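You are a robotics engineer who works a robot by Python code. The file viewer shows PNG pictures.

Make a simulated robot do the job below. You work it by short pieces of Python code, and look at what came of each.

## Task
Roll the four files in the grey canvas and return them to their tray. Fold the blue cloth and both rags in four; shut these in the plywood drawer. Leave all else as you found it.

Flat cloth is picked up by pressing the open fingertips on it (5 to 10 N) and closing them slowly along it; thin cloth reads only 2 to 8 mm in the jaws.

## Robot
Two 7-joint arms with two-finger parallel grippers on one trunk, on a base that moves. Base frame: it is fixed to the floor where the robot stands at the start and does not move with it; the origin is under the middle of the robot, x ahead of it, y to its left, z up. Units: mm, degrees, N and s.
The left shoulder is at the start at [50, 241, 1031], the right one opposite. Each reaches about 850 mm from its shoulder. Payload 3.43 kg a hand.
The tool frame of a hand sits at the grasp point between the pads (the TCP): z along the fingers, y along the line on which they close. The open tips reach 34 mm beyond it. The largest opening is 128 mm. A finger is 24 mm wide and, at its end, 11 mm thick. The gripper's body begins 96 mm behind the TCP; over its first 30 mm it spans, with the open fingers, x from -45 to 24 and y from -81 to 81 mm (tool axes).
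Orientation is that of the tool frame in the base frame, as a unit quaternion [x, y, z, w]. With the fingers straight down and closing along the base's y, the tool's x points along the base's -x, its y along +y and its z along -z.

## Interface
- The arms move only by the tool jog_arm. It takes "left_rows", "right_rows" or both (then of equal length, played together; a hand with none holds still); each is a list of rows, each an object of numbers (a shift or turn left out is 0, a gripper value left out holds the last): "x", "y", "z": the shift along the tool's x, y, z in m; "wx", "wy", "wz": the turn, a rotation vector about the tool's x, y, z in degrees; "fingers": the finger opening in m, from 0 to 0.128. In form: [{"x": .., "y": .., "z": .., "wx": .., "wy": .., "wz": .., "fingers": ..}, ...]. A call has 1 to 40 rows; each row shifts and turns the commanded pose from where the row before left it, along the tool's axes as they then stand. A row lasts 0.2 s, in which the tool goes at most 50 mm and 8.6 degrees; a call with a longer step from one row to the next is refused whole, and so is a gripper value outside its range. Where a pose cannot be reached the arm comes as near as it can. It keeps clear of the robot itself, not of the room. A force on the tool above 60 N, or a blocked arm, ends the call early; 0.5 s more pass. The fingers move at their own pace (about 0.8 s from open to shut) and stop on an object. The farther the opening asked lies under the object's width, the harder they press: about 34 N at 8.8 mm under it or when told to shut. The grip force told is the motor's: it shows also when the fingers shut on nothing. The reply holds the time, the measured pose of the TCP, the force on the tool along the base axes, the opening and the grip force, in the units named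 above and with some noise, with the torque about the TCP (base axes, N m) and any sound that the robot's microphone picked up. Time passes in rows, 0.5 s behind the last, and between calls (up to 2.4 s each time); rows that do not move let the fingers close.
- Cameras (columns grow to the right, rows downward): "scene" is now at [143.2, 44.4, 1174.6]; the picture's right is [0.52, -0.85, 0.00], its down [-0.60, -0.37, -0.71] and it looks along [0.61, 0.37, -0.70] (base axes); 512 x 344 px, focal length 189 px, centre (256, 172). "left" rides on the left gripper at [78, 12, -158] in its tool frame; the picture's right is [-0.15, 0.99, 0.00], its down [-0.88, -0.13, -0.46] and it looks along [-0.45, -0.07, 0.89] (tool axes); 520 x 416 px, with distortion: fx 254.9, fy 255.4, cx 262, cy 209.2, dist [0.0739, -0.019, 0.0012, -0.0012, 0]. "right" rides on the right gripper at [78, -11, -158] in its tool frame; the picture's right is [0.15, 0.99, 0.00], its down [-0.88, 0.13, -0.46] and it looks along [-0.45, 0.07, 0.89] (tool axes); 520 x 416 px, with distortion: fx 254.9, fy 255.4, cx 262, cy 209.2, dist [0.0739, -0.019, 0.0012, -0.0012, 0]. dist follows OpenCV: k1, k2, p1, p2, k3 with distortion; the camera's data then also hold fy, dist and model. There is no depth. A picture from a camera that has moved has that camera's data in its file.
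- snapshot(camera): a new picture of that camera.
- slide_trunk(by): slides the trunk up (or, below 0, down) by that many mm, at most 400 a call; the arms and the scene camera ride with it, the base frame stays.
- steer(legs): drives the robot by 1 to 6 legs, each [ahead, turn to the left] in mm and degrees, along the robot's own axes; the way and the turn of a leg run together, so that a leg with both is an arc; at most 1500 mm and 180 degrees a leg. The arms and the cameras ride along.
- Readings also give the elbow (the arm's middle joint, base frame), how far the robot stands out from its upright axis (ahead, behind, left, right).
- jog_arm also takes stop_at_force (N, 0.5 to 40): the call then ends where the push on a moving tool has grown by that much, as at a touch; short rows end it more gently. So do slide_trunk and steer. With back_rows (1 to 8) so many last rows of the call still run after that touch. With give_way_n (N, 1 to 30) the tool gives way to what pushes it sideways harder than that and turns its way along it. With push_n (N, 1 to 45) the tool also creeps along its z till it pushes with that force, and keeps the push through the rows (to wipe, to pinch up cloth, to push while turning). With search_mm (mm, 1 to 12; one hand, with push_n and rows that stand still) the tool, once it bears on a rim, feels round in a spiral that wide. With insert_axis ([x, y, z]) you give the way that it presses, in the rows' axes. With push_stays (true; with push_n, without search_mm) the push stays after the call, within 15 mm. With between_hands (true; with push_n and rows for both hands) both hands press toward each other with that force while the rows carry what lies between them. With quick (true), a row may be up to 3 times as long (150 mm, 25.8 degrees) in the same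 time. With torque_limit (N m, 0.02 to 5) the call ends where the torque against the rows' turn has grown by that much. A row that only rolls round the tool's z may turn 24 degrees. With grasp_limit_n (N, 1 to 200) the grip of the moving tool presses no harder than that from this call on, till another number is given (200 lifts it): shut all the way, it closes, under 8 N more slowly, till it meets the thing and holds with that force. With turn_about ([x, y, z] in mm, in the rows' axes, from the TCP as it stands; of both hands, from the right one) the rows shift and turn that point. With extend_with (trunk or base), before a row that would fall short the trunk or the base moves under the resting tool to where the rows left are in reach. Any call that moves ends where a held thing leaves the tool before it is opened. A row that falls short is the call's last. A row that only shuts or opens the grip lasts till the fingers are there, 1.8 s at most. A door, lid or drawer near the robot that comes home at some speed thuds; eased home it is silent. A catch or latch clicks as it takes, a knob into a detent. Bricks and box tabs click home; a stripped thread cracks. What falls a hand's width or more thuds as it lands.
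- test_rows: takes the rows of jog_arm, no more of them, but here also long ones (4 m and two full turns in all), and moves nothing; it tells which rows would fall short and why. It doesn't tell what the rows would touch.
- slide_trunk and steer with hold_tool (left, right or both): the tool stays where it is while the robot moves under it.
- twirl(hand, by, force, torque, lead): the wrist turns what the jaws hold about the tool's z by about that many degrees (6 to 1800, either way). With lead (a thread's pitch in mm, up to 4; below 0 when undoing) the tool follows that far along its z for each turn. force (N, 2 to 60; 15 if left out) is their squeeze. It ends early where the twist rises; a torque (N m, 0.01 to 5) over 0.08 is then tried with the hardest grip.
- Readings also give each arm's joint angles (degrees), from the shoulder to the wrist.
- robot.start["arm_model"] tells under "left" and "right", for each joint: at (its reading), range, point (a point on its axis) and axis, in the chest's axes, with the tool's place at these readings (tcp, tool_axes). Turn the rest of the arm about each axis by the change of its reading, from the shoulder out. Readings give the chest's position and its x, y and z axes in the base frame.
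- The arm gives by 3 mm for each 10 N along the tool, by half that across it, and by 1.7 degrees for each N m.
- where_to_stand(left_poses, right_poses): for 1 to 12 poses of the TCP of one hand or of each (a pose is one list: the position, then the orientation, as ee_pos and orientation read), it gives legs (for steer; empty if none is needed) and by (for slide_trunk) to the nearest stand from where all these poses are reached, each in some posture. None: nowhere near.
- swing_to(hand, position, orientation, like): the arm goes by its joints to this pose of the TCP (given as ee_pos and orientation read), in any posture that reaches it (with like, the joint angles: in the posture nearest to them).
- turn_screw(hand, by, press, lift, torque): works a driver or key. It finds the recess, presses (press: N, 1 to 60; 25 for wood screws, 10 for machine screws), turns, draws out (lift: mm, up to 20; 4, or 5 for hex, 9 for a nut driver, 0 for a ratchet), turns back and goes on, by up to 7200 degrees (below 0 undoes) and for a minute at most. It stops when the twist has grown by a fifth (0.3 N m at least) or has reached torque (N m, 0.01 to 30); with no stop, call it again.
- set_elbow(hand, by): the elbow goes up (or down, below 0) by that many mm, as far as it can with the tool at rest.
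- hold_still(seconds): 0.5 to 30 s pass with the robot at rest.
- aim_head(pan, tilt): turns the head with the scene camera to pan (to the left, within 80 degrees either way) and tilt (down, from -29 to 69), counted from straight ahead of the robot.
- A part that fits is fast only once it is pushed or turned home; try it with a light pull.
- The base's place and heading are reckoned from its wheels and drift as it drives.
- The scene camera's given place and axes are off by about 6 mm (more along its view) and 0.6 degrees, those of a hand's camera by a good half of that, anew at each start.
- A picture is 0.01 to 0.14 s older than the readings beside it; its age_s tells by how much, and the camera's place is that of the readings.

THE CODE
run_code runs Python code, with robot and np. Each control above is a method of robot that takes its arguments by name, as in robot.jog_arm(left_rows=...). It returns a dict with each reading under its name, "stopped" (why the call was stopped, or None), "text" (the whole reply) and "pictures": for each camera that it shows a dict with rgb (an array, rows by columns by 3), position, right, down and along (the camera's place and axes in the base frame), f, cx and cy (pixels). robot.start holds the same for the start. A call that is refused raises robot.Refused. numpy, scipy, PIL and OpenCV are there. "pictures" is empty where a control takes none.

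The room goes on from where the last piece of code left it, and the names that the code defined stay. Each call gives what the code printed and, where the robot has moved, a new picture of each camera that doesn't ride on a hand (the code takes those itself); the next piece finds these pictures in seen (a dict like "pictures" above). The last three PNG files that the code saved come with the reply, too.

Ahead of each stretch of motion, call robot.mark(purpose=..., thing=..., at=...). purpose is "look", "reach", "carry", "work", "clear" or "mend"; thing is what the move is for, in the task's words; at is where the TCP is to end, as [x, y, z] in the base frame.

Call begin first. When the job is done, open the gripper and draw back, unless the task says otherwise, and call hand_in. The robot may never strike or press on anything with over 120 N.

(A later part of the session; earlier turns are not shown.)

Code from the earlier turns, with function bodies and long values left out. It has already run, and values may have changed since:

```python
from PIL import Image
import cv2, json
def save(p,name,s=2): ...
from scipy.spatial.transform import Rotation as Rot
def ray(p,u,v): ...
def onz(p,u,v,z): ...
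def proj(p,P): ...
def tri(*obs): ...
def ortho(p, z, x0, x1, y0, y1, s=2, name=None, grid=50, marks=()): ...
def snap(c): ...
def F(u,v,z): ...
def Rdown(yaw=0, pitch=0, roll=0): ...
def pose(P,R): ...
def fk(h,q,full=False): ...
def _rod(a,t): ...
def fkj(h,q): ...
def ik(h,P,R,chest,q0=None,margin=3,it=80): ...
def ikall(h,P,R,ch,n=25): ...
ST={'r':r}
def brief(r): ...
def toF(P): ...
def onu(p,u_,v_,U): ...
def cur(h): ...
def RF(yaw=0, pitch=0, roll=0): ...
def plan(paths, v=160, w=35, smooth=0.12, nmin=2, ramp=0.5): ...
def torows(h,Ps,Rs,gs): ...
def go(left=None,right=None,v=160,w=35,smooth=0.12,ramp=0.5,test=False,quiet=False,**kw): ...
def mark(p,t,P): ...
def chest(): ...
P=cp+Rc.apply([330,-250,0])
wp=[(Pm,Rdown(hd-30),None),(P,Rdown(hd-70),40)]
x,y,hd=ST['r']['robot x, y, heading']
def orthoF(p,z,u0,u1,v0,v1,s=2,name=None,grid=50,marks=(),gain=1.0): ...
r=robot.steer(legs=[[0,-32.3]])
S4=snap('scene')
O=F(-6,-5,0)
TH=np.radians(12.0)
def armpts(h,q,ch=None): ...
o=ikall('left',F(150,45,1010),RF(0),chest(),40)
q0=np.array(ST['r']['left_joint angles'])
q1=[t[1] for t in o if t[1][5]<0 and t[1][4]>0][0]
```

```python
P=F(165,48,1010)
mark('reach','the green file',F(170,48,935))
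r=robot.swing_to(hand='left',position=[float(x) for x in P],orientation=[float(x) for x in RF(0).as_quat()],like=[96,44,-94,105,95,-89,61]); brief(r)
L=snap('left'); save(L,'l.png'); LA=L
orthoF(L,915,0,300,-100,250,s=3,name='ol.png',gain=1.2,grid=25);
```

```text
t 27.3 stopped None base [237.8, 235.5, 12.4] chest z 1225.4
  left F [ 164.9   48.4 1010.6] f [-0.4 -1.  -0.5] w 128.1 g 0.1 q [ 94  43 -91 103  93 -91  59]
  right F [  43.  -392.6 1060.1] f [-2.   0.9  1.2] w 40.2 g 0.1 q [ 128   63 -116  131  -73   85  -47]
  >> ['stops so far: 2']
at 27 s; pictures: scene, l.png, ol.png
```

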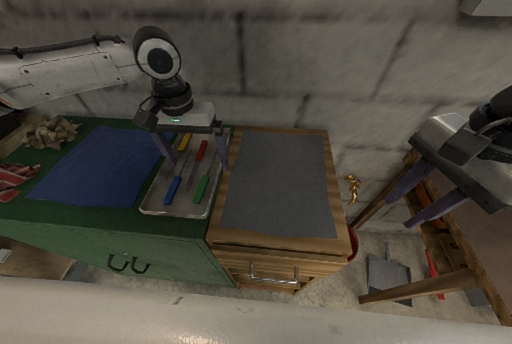

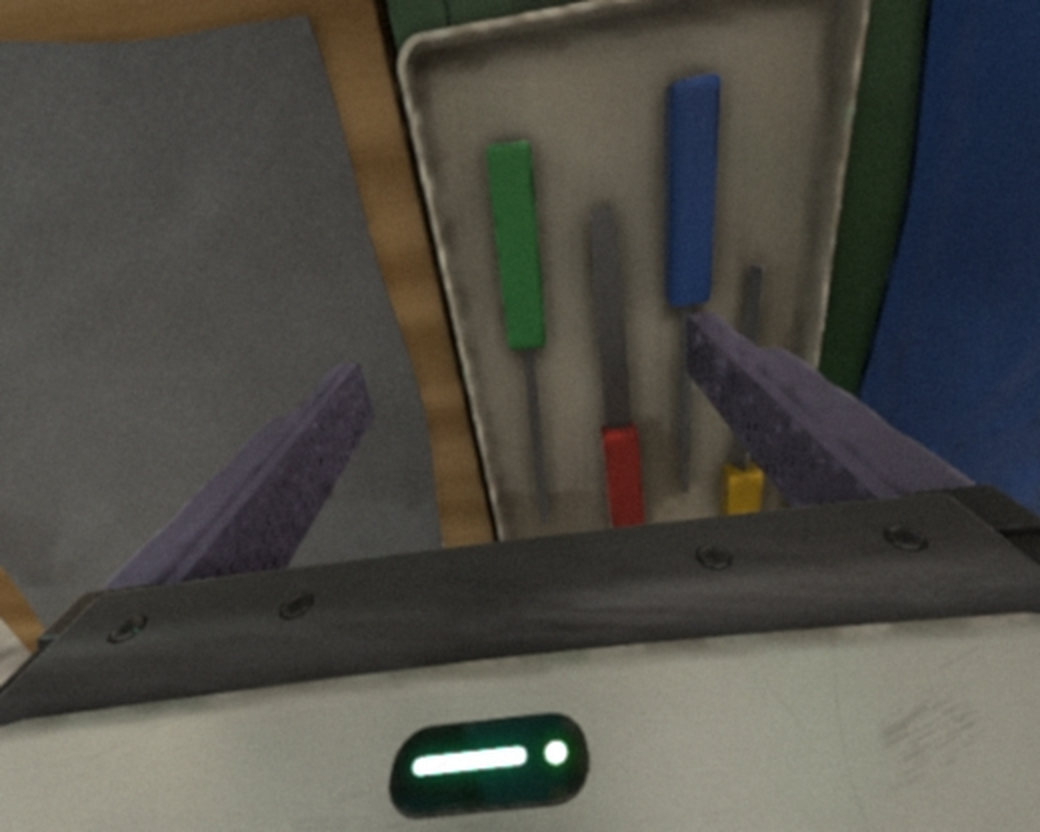

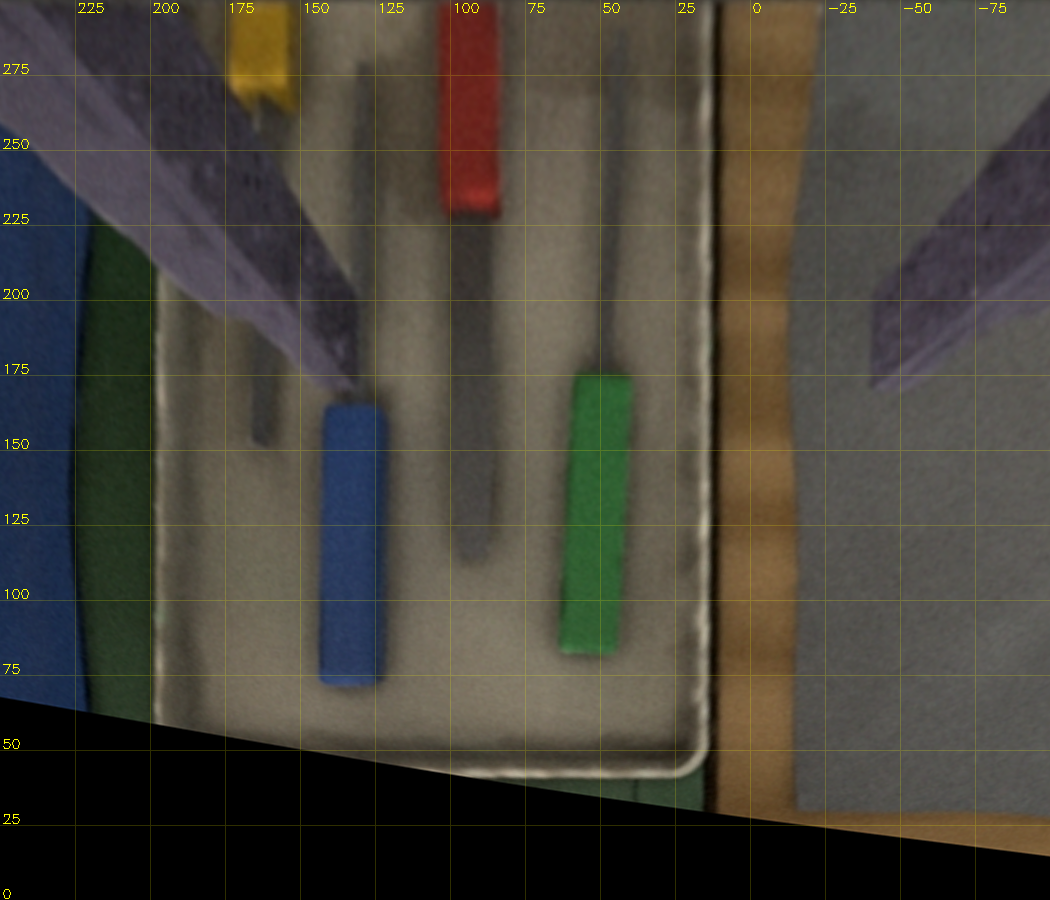

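```python
def zoom(p,box,s=8,name='z.png',gain=1.4):
    u0,v0,u1,v1=box; im=np.clip(p['rgb'][v0:v1,u0:u1]*gain,0,255).astype(np.uint8)
    im=cv2.resize(im,None,fx=s,fy=s,interpolation=cv2.INTER_CUBIC)
    st=10 if (u1-u0)<160 else 20
    for u in range(int(np.ceil(u0/st)*st),u1,st): cv2.line(im,((u-u0)*s,0),((u-u0)*s,8),(255,255,0),1); cv2.putText(im,str(u),((u-u0)*s+2,20),0,.4,(255,255,0),1)
    for v in range(int(np.ceil(v0/st)*st),v1,st): cv2.line(im,(0,(v-v0)*s),(8,(v-v0)*s),(255,255,0),1); cv2.putText(im,str(v),(10,(v-v0)*s+4),0,.4,(255,255,0),1)
    Image.fromarray(im).save(name)
for nm,a,b in [('g near',(509,144),(591,600)),('g far',(527,348),(619,527)),('b near',(693,77),(501,602)),('b far',(688,304),(536,530)),('red near',(620,430),(596,476)),('canvas FL',(308,16),(660,680)),('y near',(743,468),(543,448))]:
    X,e=tri((L,a[0]/2,a[1]/2),(S4,b[0]/3,b[1]/3)); print(nm,toF(X),e)
zoom(S4,(130,120,250,225))
```

```text
g near [ 87.8  48.4 920.3] [8.0, 8.0]
g far [181.3  45.9 905.6] [3.7, 3.7]
b near [ 75.8 121.6 930.7] [7.2, 7.2]
b far [170.6 130.1 905. ] [5.0, 5.0]
red near [244.6  90.9 902.9] [7.4, 7.4]
canvas FL [ 30.4 -24.8 899.5] [6.0, 6.0]
y near [280.2 162.2 904.2] [7.1, 7.1]
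at 27 s; pictures: z.png
```

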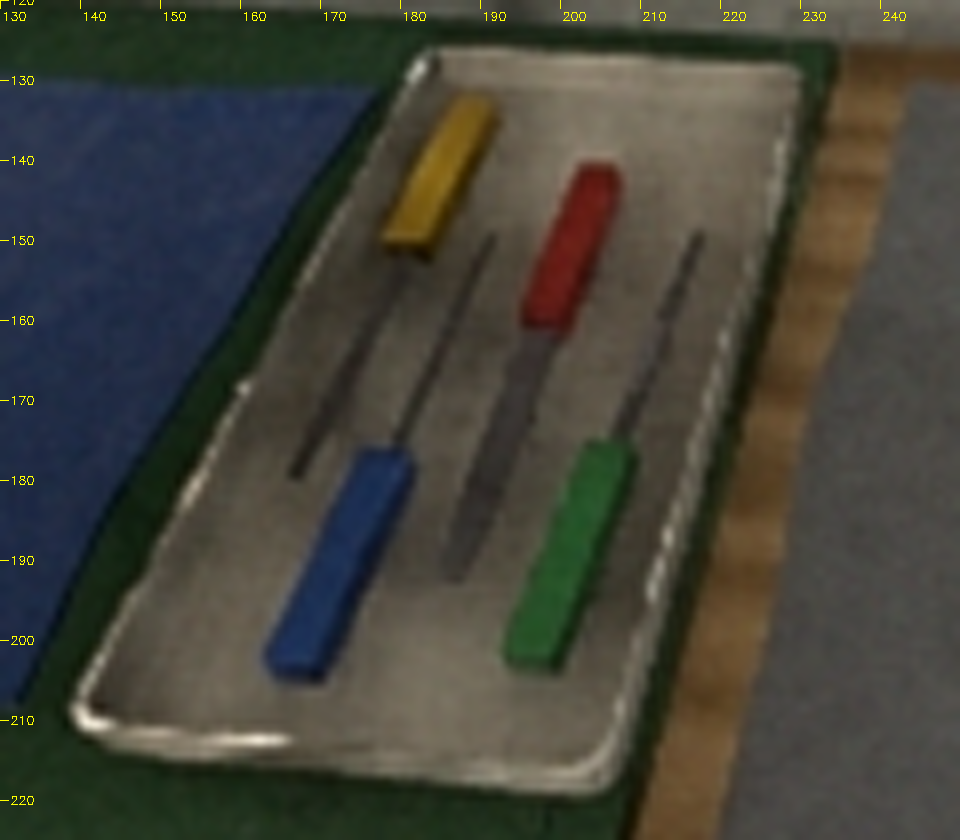

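```python
go(left=[(F(160,50,975),RF(-3),31),(F(160,50,960),RF(-3),31)],v=60,quiet=True)
L=snap('left'); save(L,'l.png')
r=go(left=[(F(160,50,925),RF(-3))],v=20,ramp=0.1,stop_at_force=5)
```

```text
t 31.2 stopped stopped in row 9 (left hand): the force on the tool changed by as much as was asked; the commanded pose now lies on the row's line, as far along as the tool got base [237.8, 235.4, 12.4] chest z 1225.4
  left F [160.   49.8 937.8] f [-1.8 -0.5  1.7] w 31.5 g 0.0 q [ 86  44 -94 104  85 -84  57]
  right F [  42.8 -392.7 1059.9] f [-0.5  0.9  1.4] w 40.2 g 0.0 q [ 128   63 -116  131  -73   85  -47]
  >> ["left joints allow a turn about the tool's z of: [230.0, -110.0]", 'stops so far: 2', "stopped in row 9 (left hand): the force on the tool changed by as much as was asked; the commanded pose now lies on the row's line, as far along as the tool got"]
  ! left off by [ 0.  -0.2 12.8]
at 31 s; pictures: scene, l.png
```

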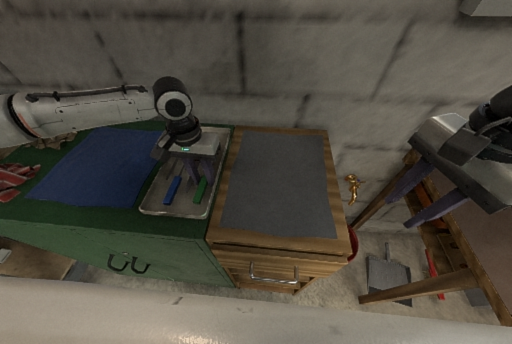

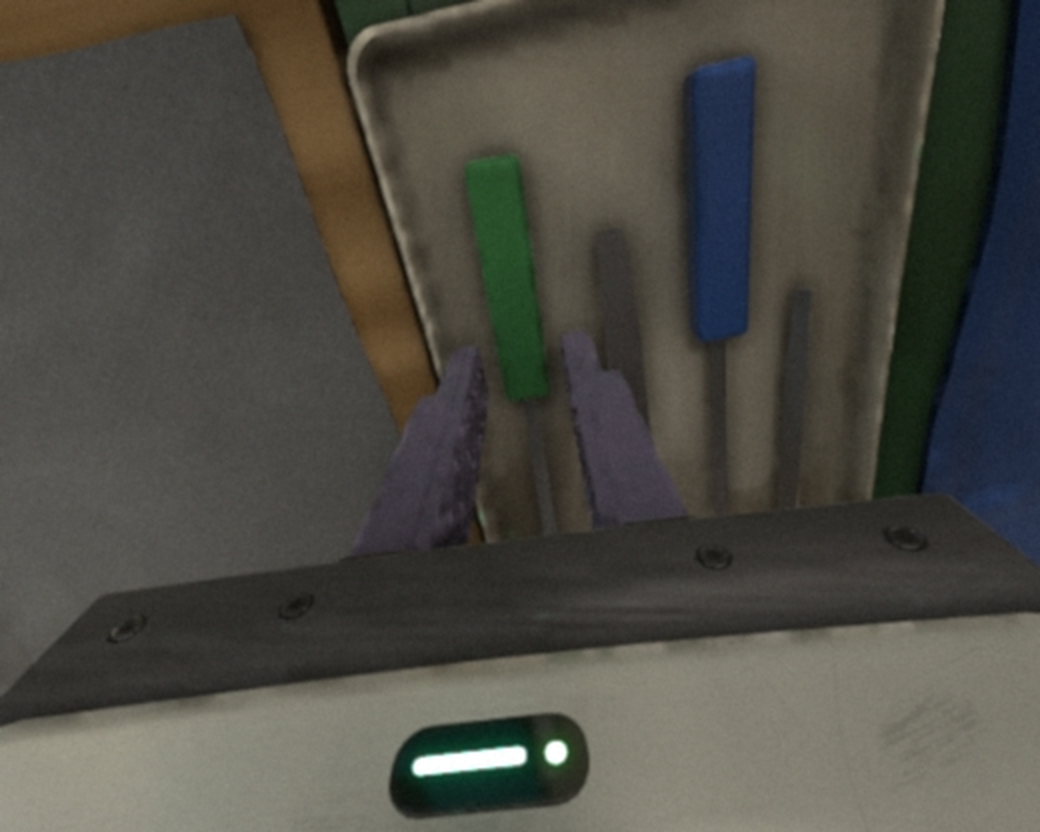

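```python
LB=L; LC=snap('left'); save(LC,'l.png')
def blob(p,col):
    a=p['rgb'].astype(float); R_,G_,B_=a[...,0],a[...,1],a[...,2]
    m={'g':(G_>R_*1.45)&(G_>B_*1.45)&(G_>70),'r':(R_>G_*2)&(R_>60),'y':(R_>B_*3)&(G_>B_*2.2)&(R_>100),'b':(B_>R_*1.6)&(B_>80)}[col]
    return m
orthoF(LC,918,20,300,-50,250,s=3,name='ol.png',gain=1.2,grid=25);
orthoF(LA,918,20,300,-50,250,s=3,name='ol2.png',gain=1.2,grid=25);
```

```text
at 31 s; pictures: l.png, ol.png, ol2.png
```

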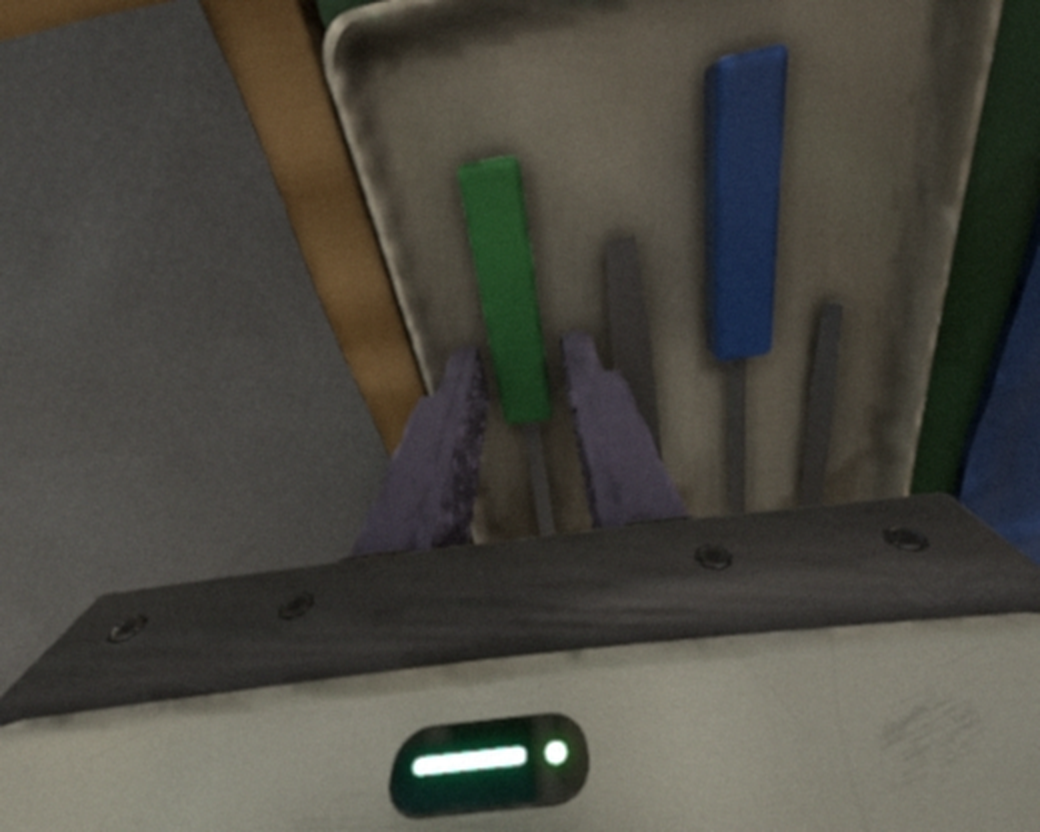

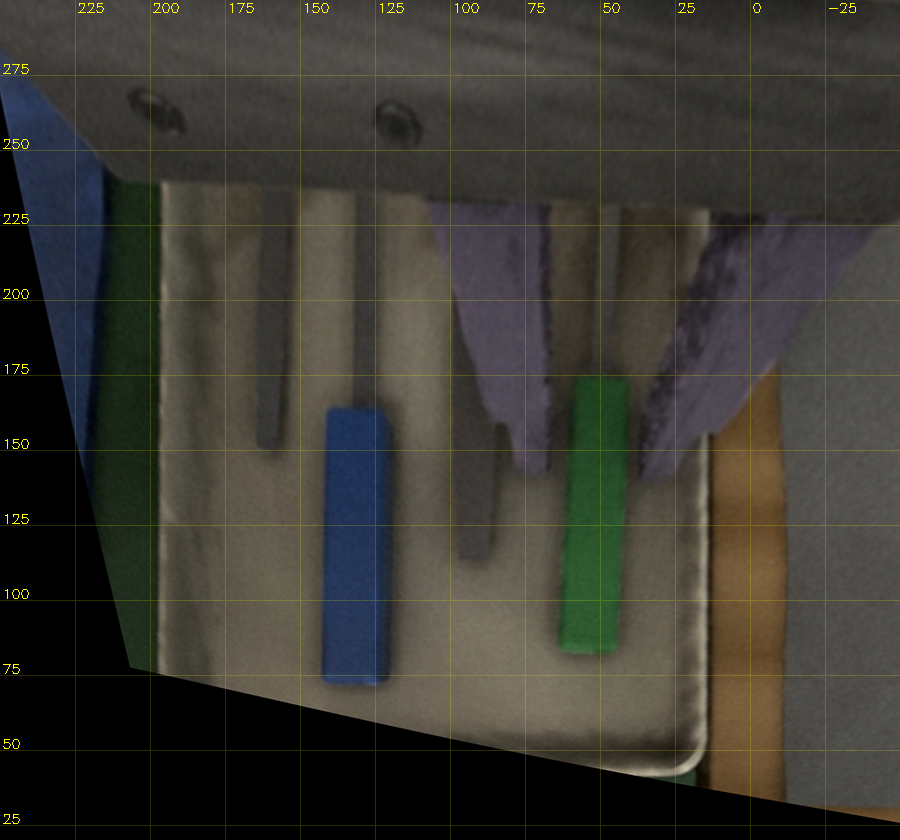

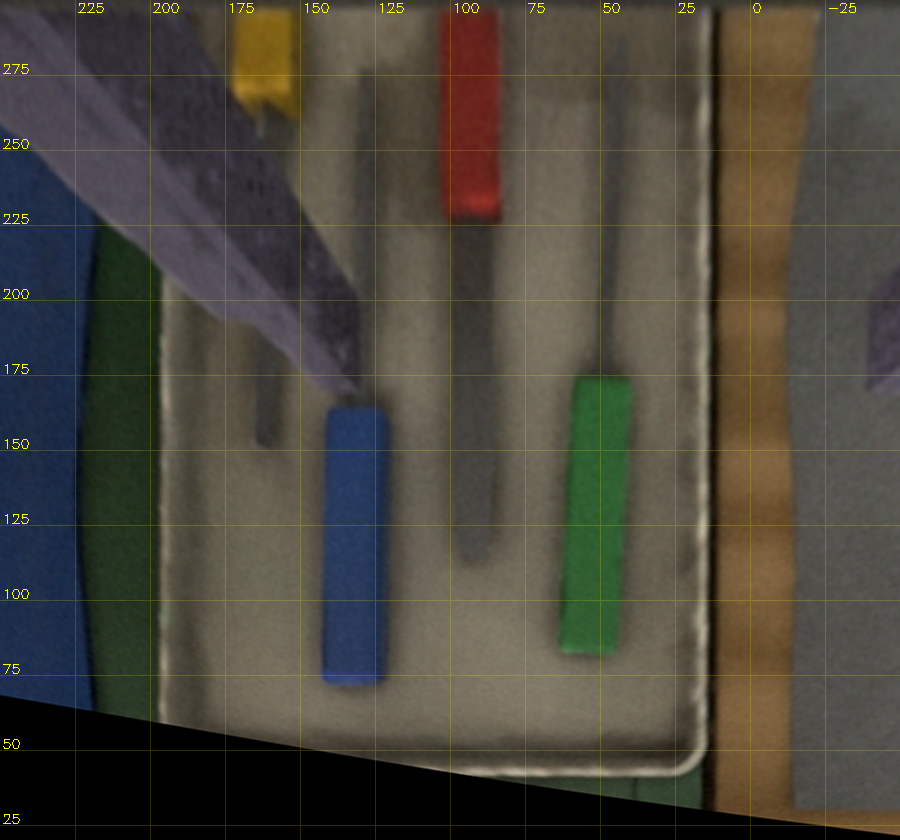

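```python
def grip(h,w,lim=None,n=1,**kw):
    if lim is not None: kw['grasp_limit_n']=lim
    hs=['left','right'] if h=='both' else [h]
    ws=w if isinstance(w,(list,tuple)) else [w]*len(hs)
    r=robot.jog_arm(**{x+'_rows':[{'fingers':ww/1000}]*n for x,ww in zip(hs,ws)},**kw); brief(r); return r
go(left=[(F(160,50.5,939.5),RF(-3))],quiet=True)
grip('left',0,lim=25)
mark('carry','the green file',F(132,-138,938))
go(left=[(F(160,50,975),RF(-5)),(F(150,-30,990),RF(-40)),(F(132,-138,975),RF(-90)),(F(132,-138,950),RF(-90))],v=150,w=40)
L=snap('left'); save(L,'l.png')
orthoF(L,902,-20,300,-350,0,s=3,name='ol.png',gain=1.2,grid=25);
```

```text
t 33.0 stopped None base [237.8, 235.5, 12.4] chest z 1225.5
  left F [160.   51.  938.7] f [-1.5 -0.9  0.3] w 19.2 g 22.6 q [ 86  44 -94 104  86 -84  57]
  right F [  43.1 -392.6 1059.9] f [-0.5  0.8  1.4] w 40.2 g 0.0 q [ 128   63 -116  131  -73   85  -47]
  >> ["left joints allow a turn about the tool's z of: [230.0, -110.0]", 'stops so far: 2']
t 36.5 stopped None base [237.8, 235.5, 12.4] chest z 1225.5
  left F [ 131.8 -138.4  950.8] f [ 0.2 -2.2 -1.7] w 19.2 g 22.9 q [ 87  14 -94  95  87 -86 -10]
  right F [  43.1 -392.7 1059.9] f [ 1.  -0.7  1.1] w 40.2 g 0.1 q [ 128   63 -116  131  -73   85  -47]
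  >> ["left joints allow a turn about the tool's z of: [160.0, -180.0]", 'stops so far: 2']
at 37 s; pictures: scene, l.png, ol.png
```

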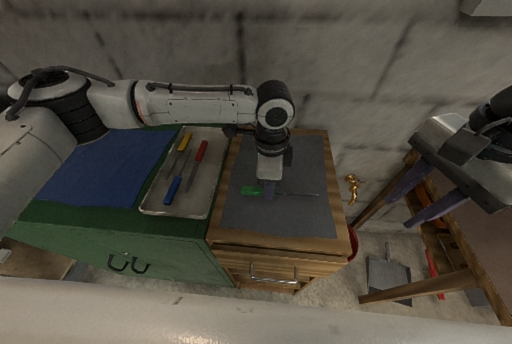

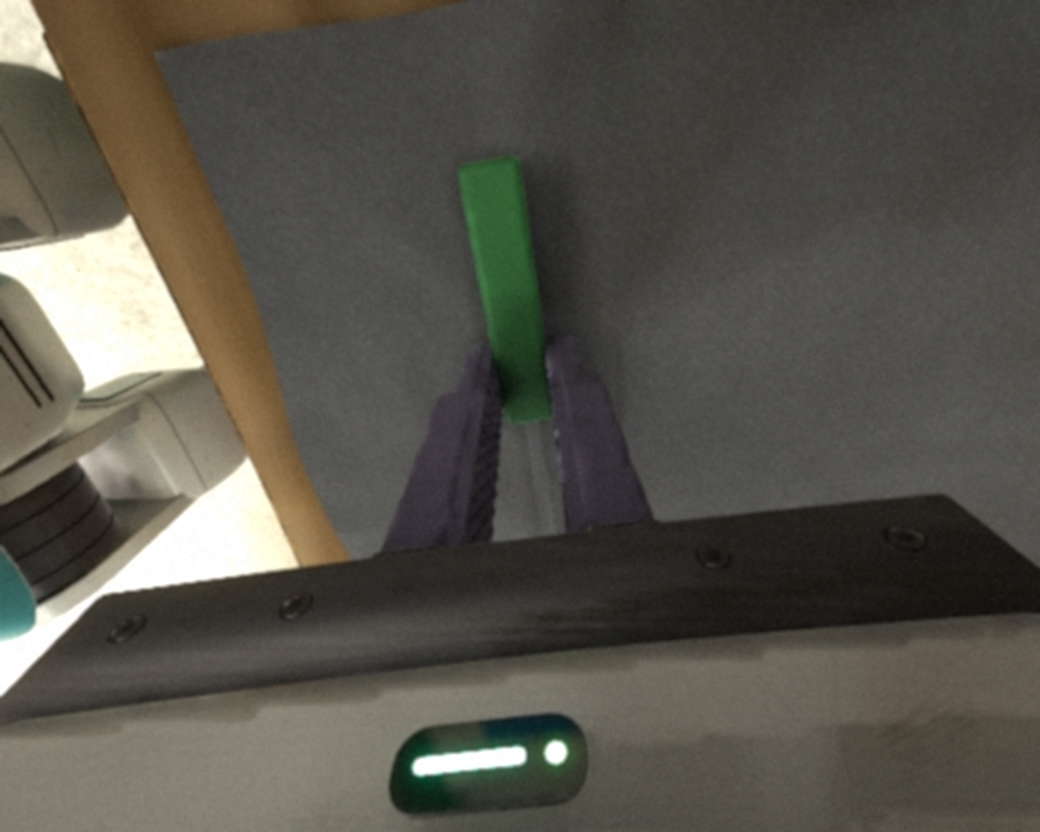

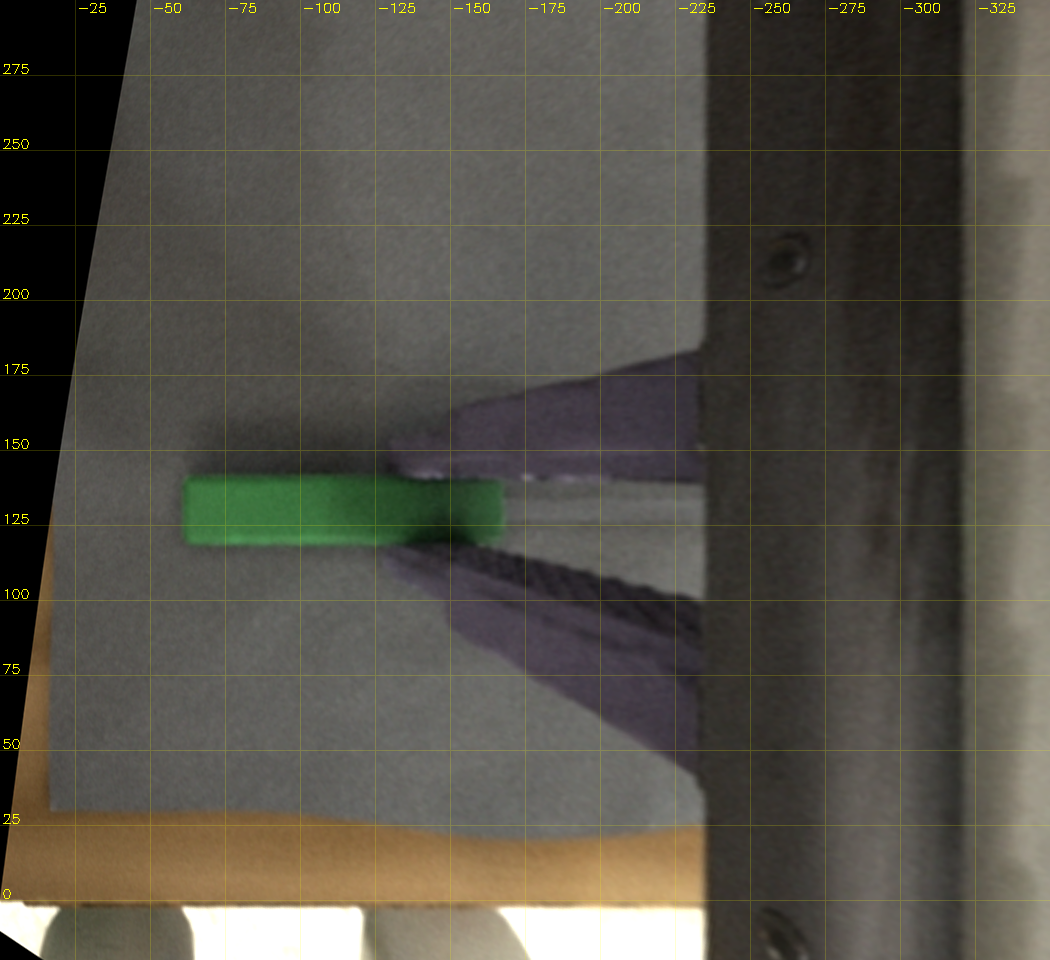

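```python
r=go(left=[(F(132,-138,932),RF(-90))],v=15,ramp=0.1,stop_at_force=5)
z=toF(cur('left')[0])[2]
mark('clear','the green file',F(132,-138,975))
go(left=[(F(132,-138,z+1.5),RF(-90),28)],quiet=True)
mark('reach','the red file',F(244,93,940))
go(left=[(F(132,-138,972),RF(-90),28),(F(190,-20,990),RF(-45),31),(F(244,93,985),RF(0)),(F(244,93,965),RF(0))],v=170,w=42)
L=snap('left'); save(L,'l.png')
orthoF(L,918,100,350,-50,250,s=3,name='ol.png',gain=1.2,grid=25);
```

```text
t 38.5 stopped stopped in row 7 (left hand): the force on the tool changed by as much as was asked; the commanded pose now lies on the row's line, as far along as the tool got base [237.8, 235.5, 12.4] chest z 1225.5
  left F [ 131.7 -137.7  935.6] f [ 0.7 -1.2 -0.6] w 19.2 g 22.1 q [ 86  14 -95  94  85 -85 -10]
  right F [  43.  -392.7 1059.9] f [ 0.6 -1.8  1.5] w 40.2 g 0.1 q [ 128   63 -116  131  -73   85  -47]
  >> ["left joints allow a turn about the tool's z of: [160.0, -180.0]", 'stops so far: 2', "stopped in row 7 (left hand): the force on the tool changed by as much as was asked; the commanded pose now lies on the row's line, as far along as the tool got"]
  ! left off by [-0.4  0.3  3.6]
t 43.0 stopped None base [237.8, 235.5, 12.4] chest z 1226.0
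  left F [244.5  93.6 963.6] f [-0.8  0.1  0.4] w 31.1 g 0.0 q [ 87  40 -90  82  89 -87  42]
  right F [  43.1 -392.7 1059.9] f [0.  0.9 0.9] w 40.2 g 0.0 q [ 128   63 -116  131  -73   85  -47]
  >> ["left joints allow a turn about the tool's z of: [210.0, -130.0]", 'stops so far: 2']
at 43 s; pictures: scene, l.png, ol.png
```

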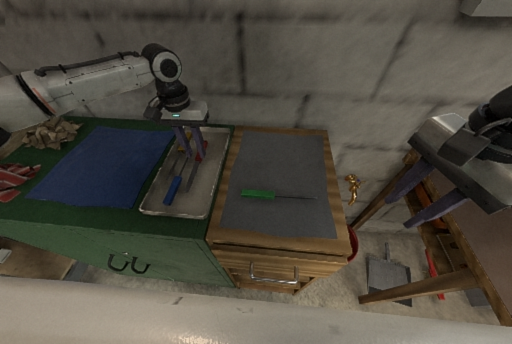

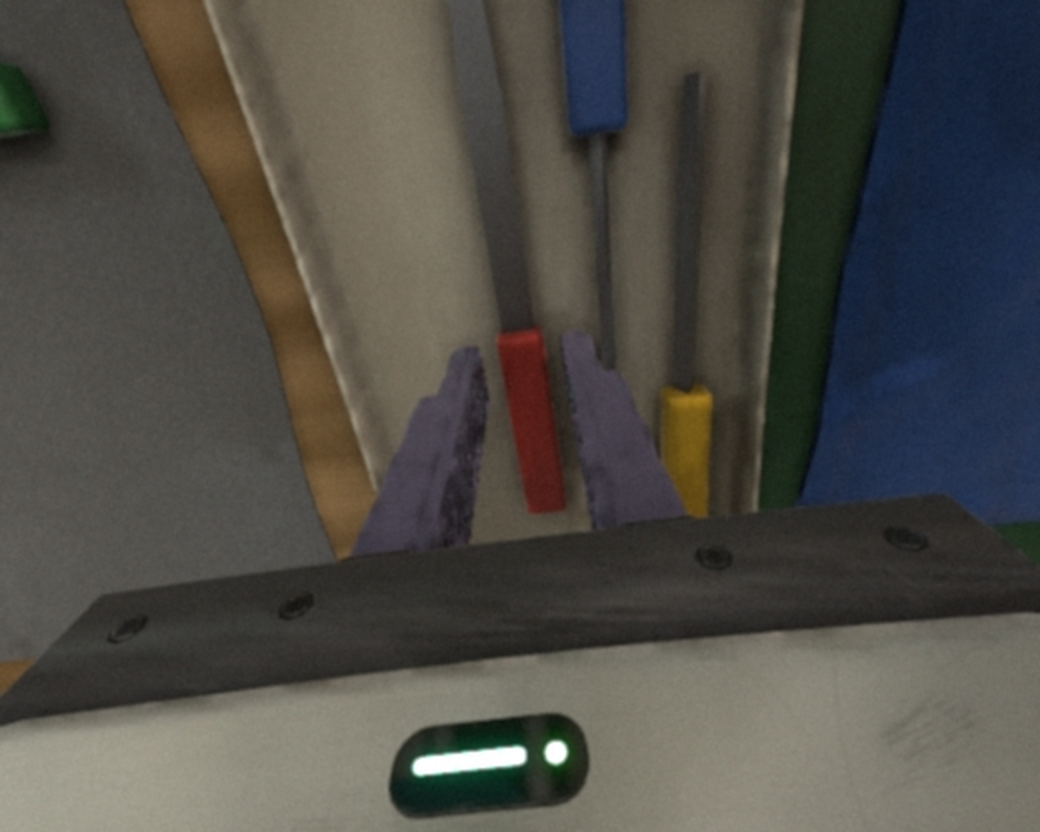

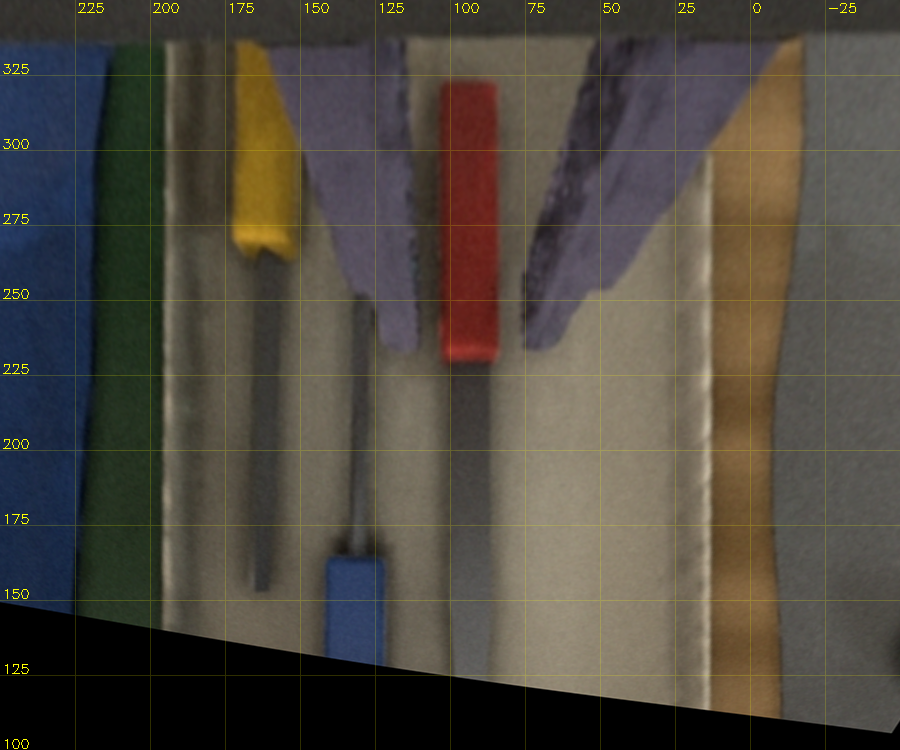

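```python
go(left=[(F(244,94,941.5),RF(0))],v=60,quiet=True)
grip('left',0,lim=25)
mark('carry','the red file',F(149.5,-189,946))
go(left=[(F(244,94,978),RF(-3)),(F(200,-40,992),RF(-45)),(F(152,-189,980),RF(-90)),(F(151,-189,958),RF(-90))],v=160,w=42)
L=snap('left'); save(L,'l.png')
orthoF(L,916,50,250,-350,0,s=3,name='ol.png',gain=1.2,grid=25);
```

```text
t 45.2 stopped None base [237.8, 235.5, 12.4] chest z 1226.0
  left F [243.3  94.1 941.1] f [ 0.  -1.7 -0.7] w 19.2 g 22.9 q [ 85  40 -91  82  86 -85  42]
  right F [  43.1 -392.6 1059.9] f [-0.1  0.8  0.8] w 40.2 g 0.1 q [ 128   63 -116  131  -73   85  -47]
  >> ["left joints allow a turn about the tool's z of: [210.0, -130.0]", 'stops so far: 2']
t 48.7 stopped None base [237.8, 235.5, 12.4] chest z 1226.0
  left F [ 151.  -189.4  957.9] f [ 0. -1.  1.] w 19.2 g 23.1 q [ 87   4 -92  82  87 -87 -12]
  right F [  43.1 -392.6 1059.9] f [0.9 0.3 0.6] w 40.2 g 0.2 q [ 128   63 -116  131  -73   85  -47]
  >> ["left joints allow a turn about the tool's z of: [160.0, -180.0]", 'stops so far: 2']
at 49 s; pictures: scene, l.png, ol.png
```

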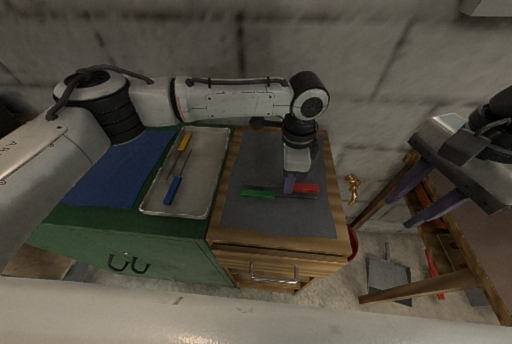

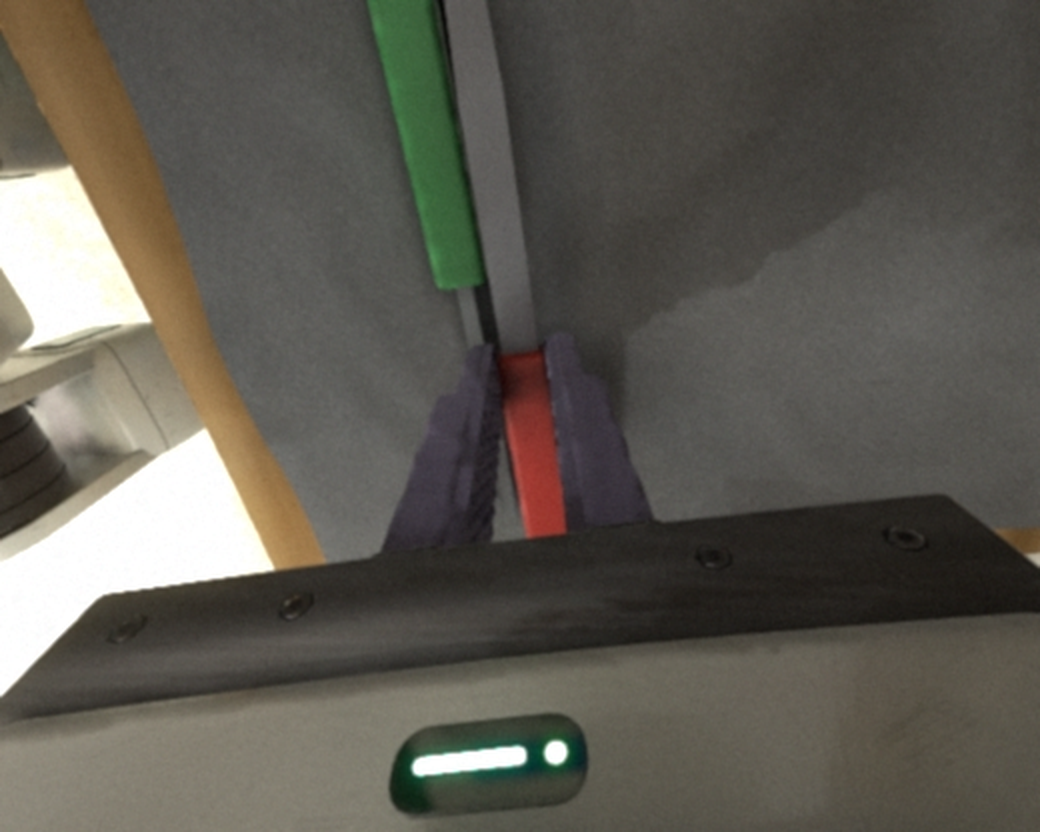

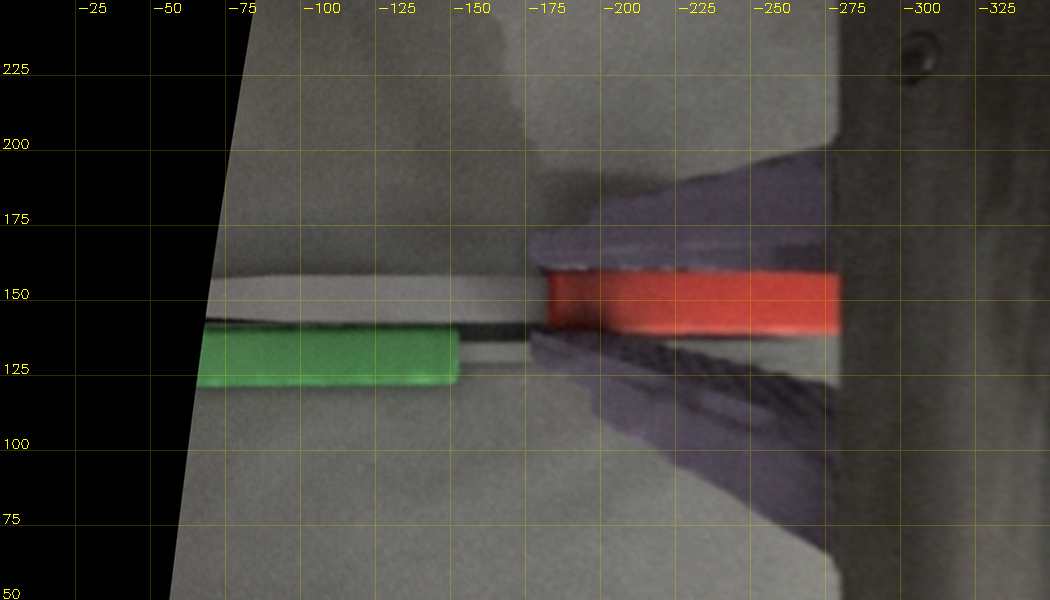

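```python
go(left=[(F(149.5,-189,946),RF(-90))],v=30,quiet=True)
mark('clear','the red file',F(149.5,-189,975))
grip('left',27)
mark('reach','the blue file',F(150,132,941))
go(left=[(F(149.5,-189,975),RF(-90),27),(F(150,-20,992),RF(-45),31),(F(150,132,985),RF(-1)),(F(150,132,941.5),RF(-1))],v=170,w=42)
grip('left',0,lim=25)
mark('carry','the blue file',F(167,-138,946))
go(left=[(F(150,132,978),RF(-3)),(F(160,0,992),RF(-45)),(F(168,-138,980),RF(-90)),(F(168,-138,956),RF(-90))],v=160,w=42)
L=snap('left'); save(L,'l.png')
orthoF(L,916,50,250,-350,0,s=3,name='ol.png',gain=1.2,grid=25);
```

```text
t 50.7 stopped None base [237.8, 235.5, 12.4] chest z 1226.0
  left F [ 149.9 -189.2  945.9] f [-1.6 -1.   1.8] w 26.9 g 0.1 q [ 86   4 -93  82  86 -86 -12]
  right F [  43.1 -392.6 1059.9] f [0.8 0.3 0.5] w 40.2 g 0.1 q [ 128   63 -116  131  -73   85  -47]
  >> ["left joints allow a turn about the tool's z of: [160.0, -180.0]", 'stops so far: 2']
t 54.3 stopped None base [237.8, 235.5, 12.4] chest z 1225.6
  left F [149.8 132.2 941.5] f [0.1 0.5 0. ] w 31.1 g 0.0 q [ 86  57 -94 106  86 -84  48]
  right F [  43.1 -392.6 1059.9] f [-2.1  1.4  0.5] w 40.2 g 0.1 q [ 128   63 -116  131  -73   85  -47]
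  >> ["left joints allow a turn about the tool's z of: [220.0, -120.0]", 'stops so far: 2']
t 55.3 stopped None base [237.8, 235.5, 12.4] chest z 1225.6
  left F [149.8 132.3 941.4] f [0.1 0.6 0. ] w 18.9 g 22.7 q [ 86  57 -94 106  86 -84  48]
  right F [  43.1 -392.6 1059.9] f [-2.1  1.3  0.5] w 40.2 g 0.1 q [ 128   63 -116  131  -73   85  -47]
  >> ["left joints allow a turn about the tool's z of: [220.0, -120.0]", 'stops so far: 2']
t 58.6 stopped None base [237.8, 235.5, 12.4] chest z 1225.8
  left F [ 169.3 -138.5  957.6] f [-0.4  1.4  0.6] w 18.9 g 22.3 q [ 87  12 -92  86  87 -87 -16]
  right F [  43.1 -392.7 1059.9] f [-0.9  0.   0.3] w 40.2 g 0.1 q [ 128   63 -116  131  -73   85  -47]
  >> ["left joints allow a turn about the tool's z of: [150.0, -190.0]", 'stops so far: 2']
at 59 s; pictures: scene, l.png, ol.png
```

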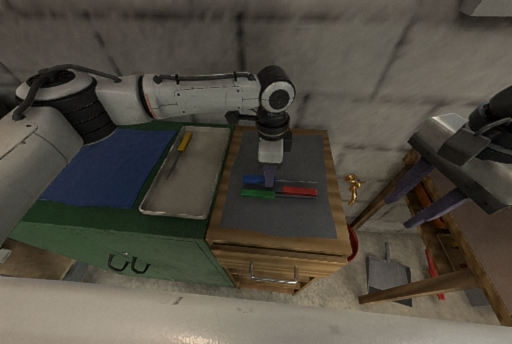

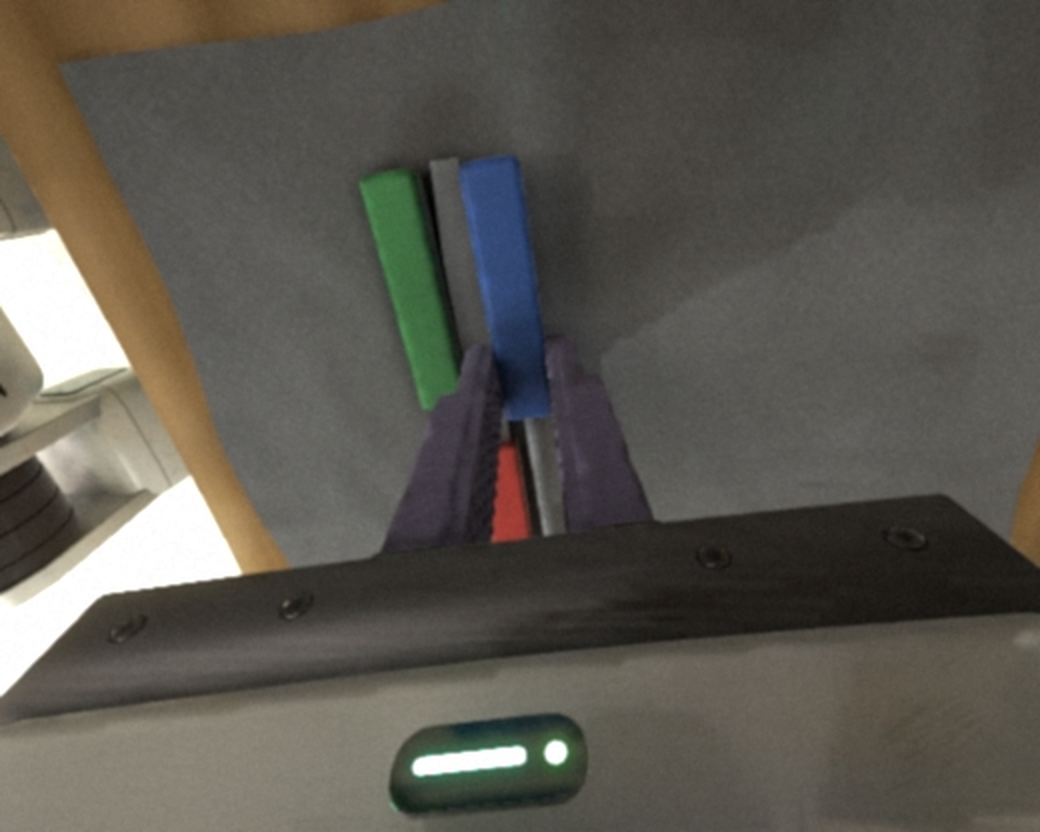

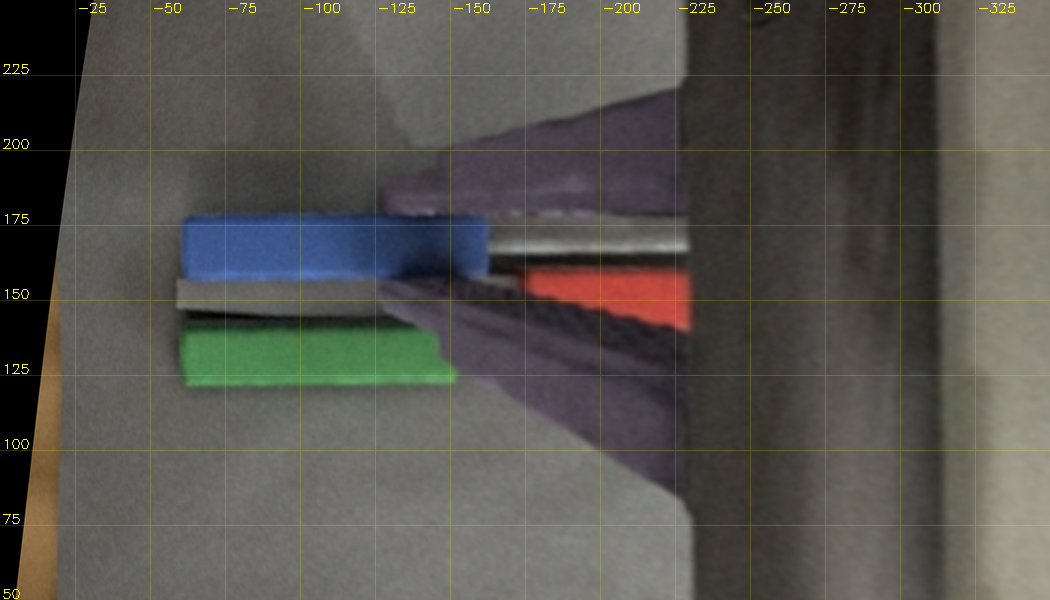

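```python
go(left=[(F(169.5,-138,946.5),RF(-90))],v=30,quiet=True)
mark('clear','the blue file',F(169.5,-138,975))
grip('left',25)
mark('reach','the yellow file',F(282,161,941))
go(left=[(F(169.5,-138,975),RF(-90),25),(F(220,0,992),RF(-45),31),(F(282,161,985),RF(-1)),(F(282,161,962),RF(-1))],v=170,w=42)
L=snap('left'); save(L,'l.png')
orthoF(L,918,120,400,0,250,s=3,name='ol.png',gain=1.2,grid=25);
S=snap('scene'); zoom(S,(210,120,350,250),s=7)
```

```text
t 60.6 stopped None base [237.8, 235.5, 12.4] chest z 1225.8
  left F [ 169.5 -137.7  946.1] f [0.1 0.2 0.8] w 24.8 g 0.1 q [ 86  12 -93  85  86 -86 -17]
  right F [  43.1 -392.7 1059.9] f [ 0.3  1.1 -0.1] w 40.2 g 0.1 q [ 128   63 -116  131  -73   85  -47]
  >> ["left joints allow a turn about the tool's z of: [150.0, -190.0]", 'stops so far: 2']
t 64.0 stopped None base [237.8, 235.4, 12.4] chest z 1225.2
  left F [282.3 161.1 961.2] f [-0.1  1.1 -1.7] w 31.1 g 0.1 q [ 88  40 -91  68  90 -87  26]
  right F [  43.1 -392.6 1060. ] f [0.6 0.5 2.5] w 40.2 g 0.1 q [ 128   63 -116  131  -73   85  -47]
  >> ["left joints allow a turn about the tool's z of: [190.0, -140.0]", 'stops so far: 2']
at 64 s; pictures: scene, l.png, ol.png, z.png
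```

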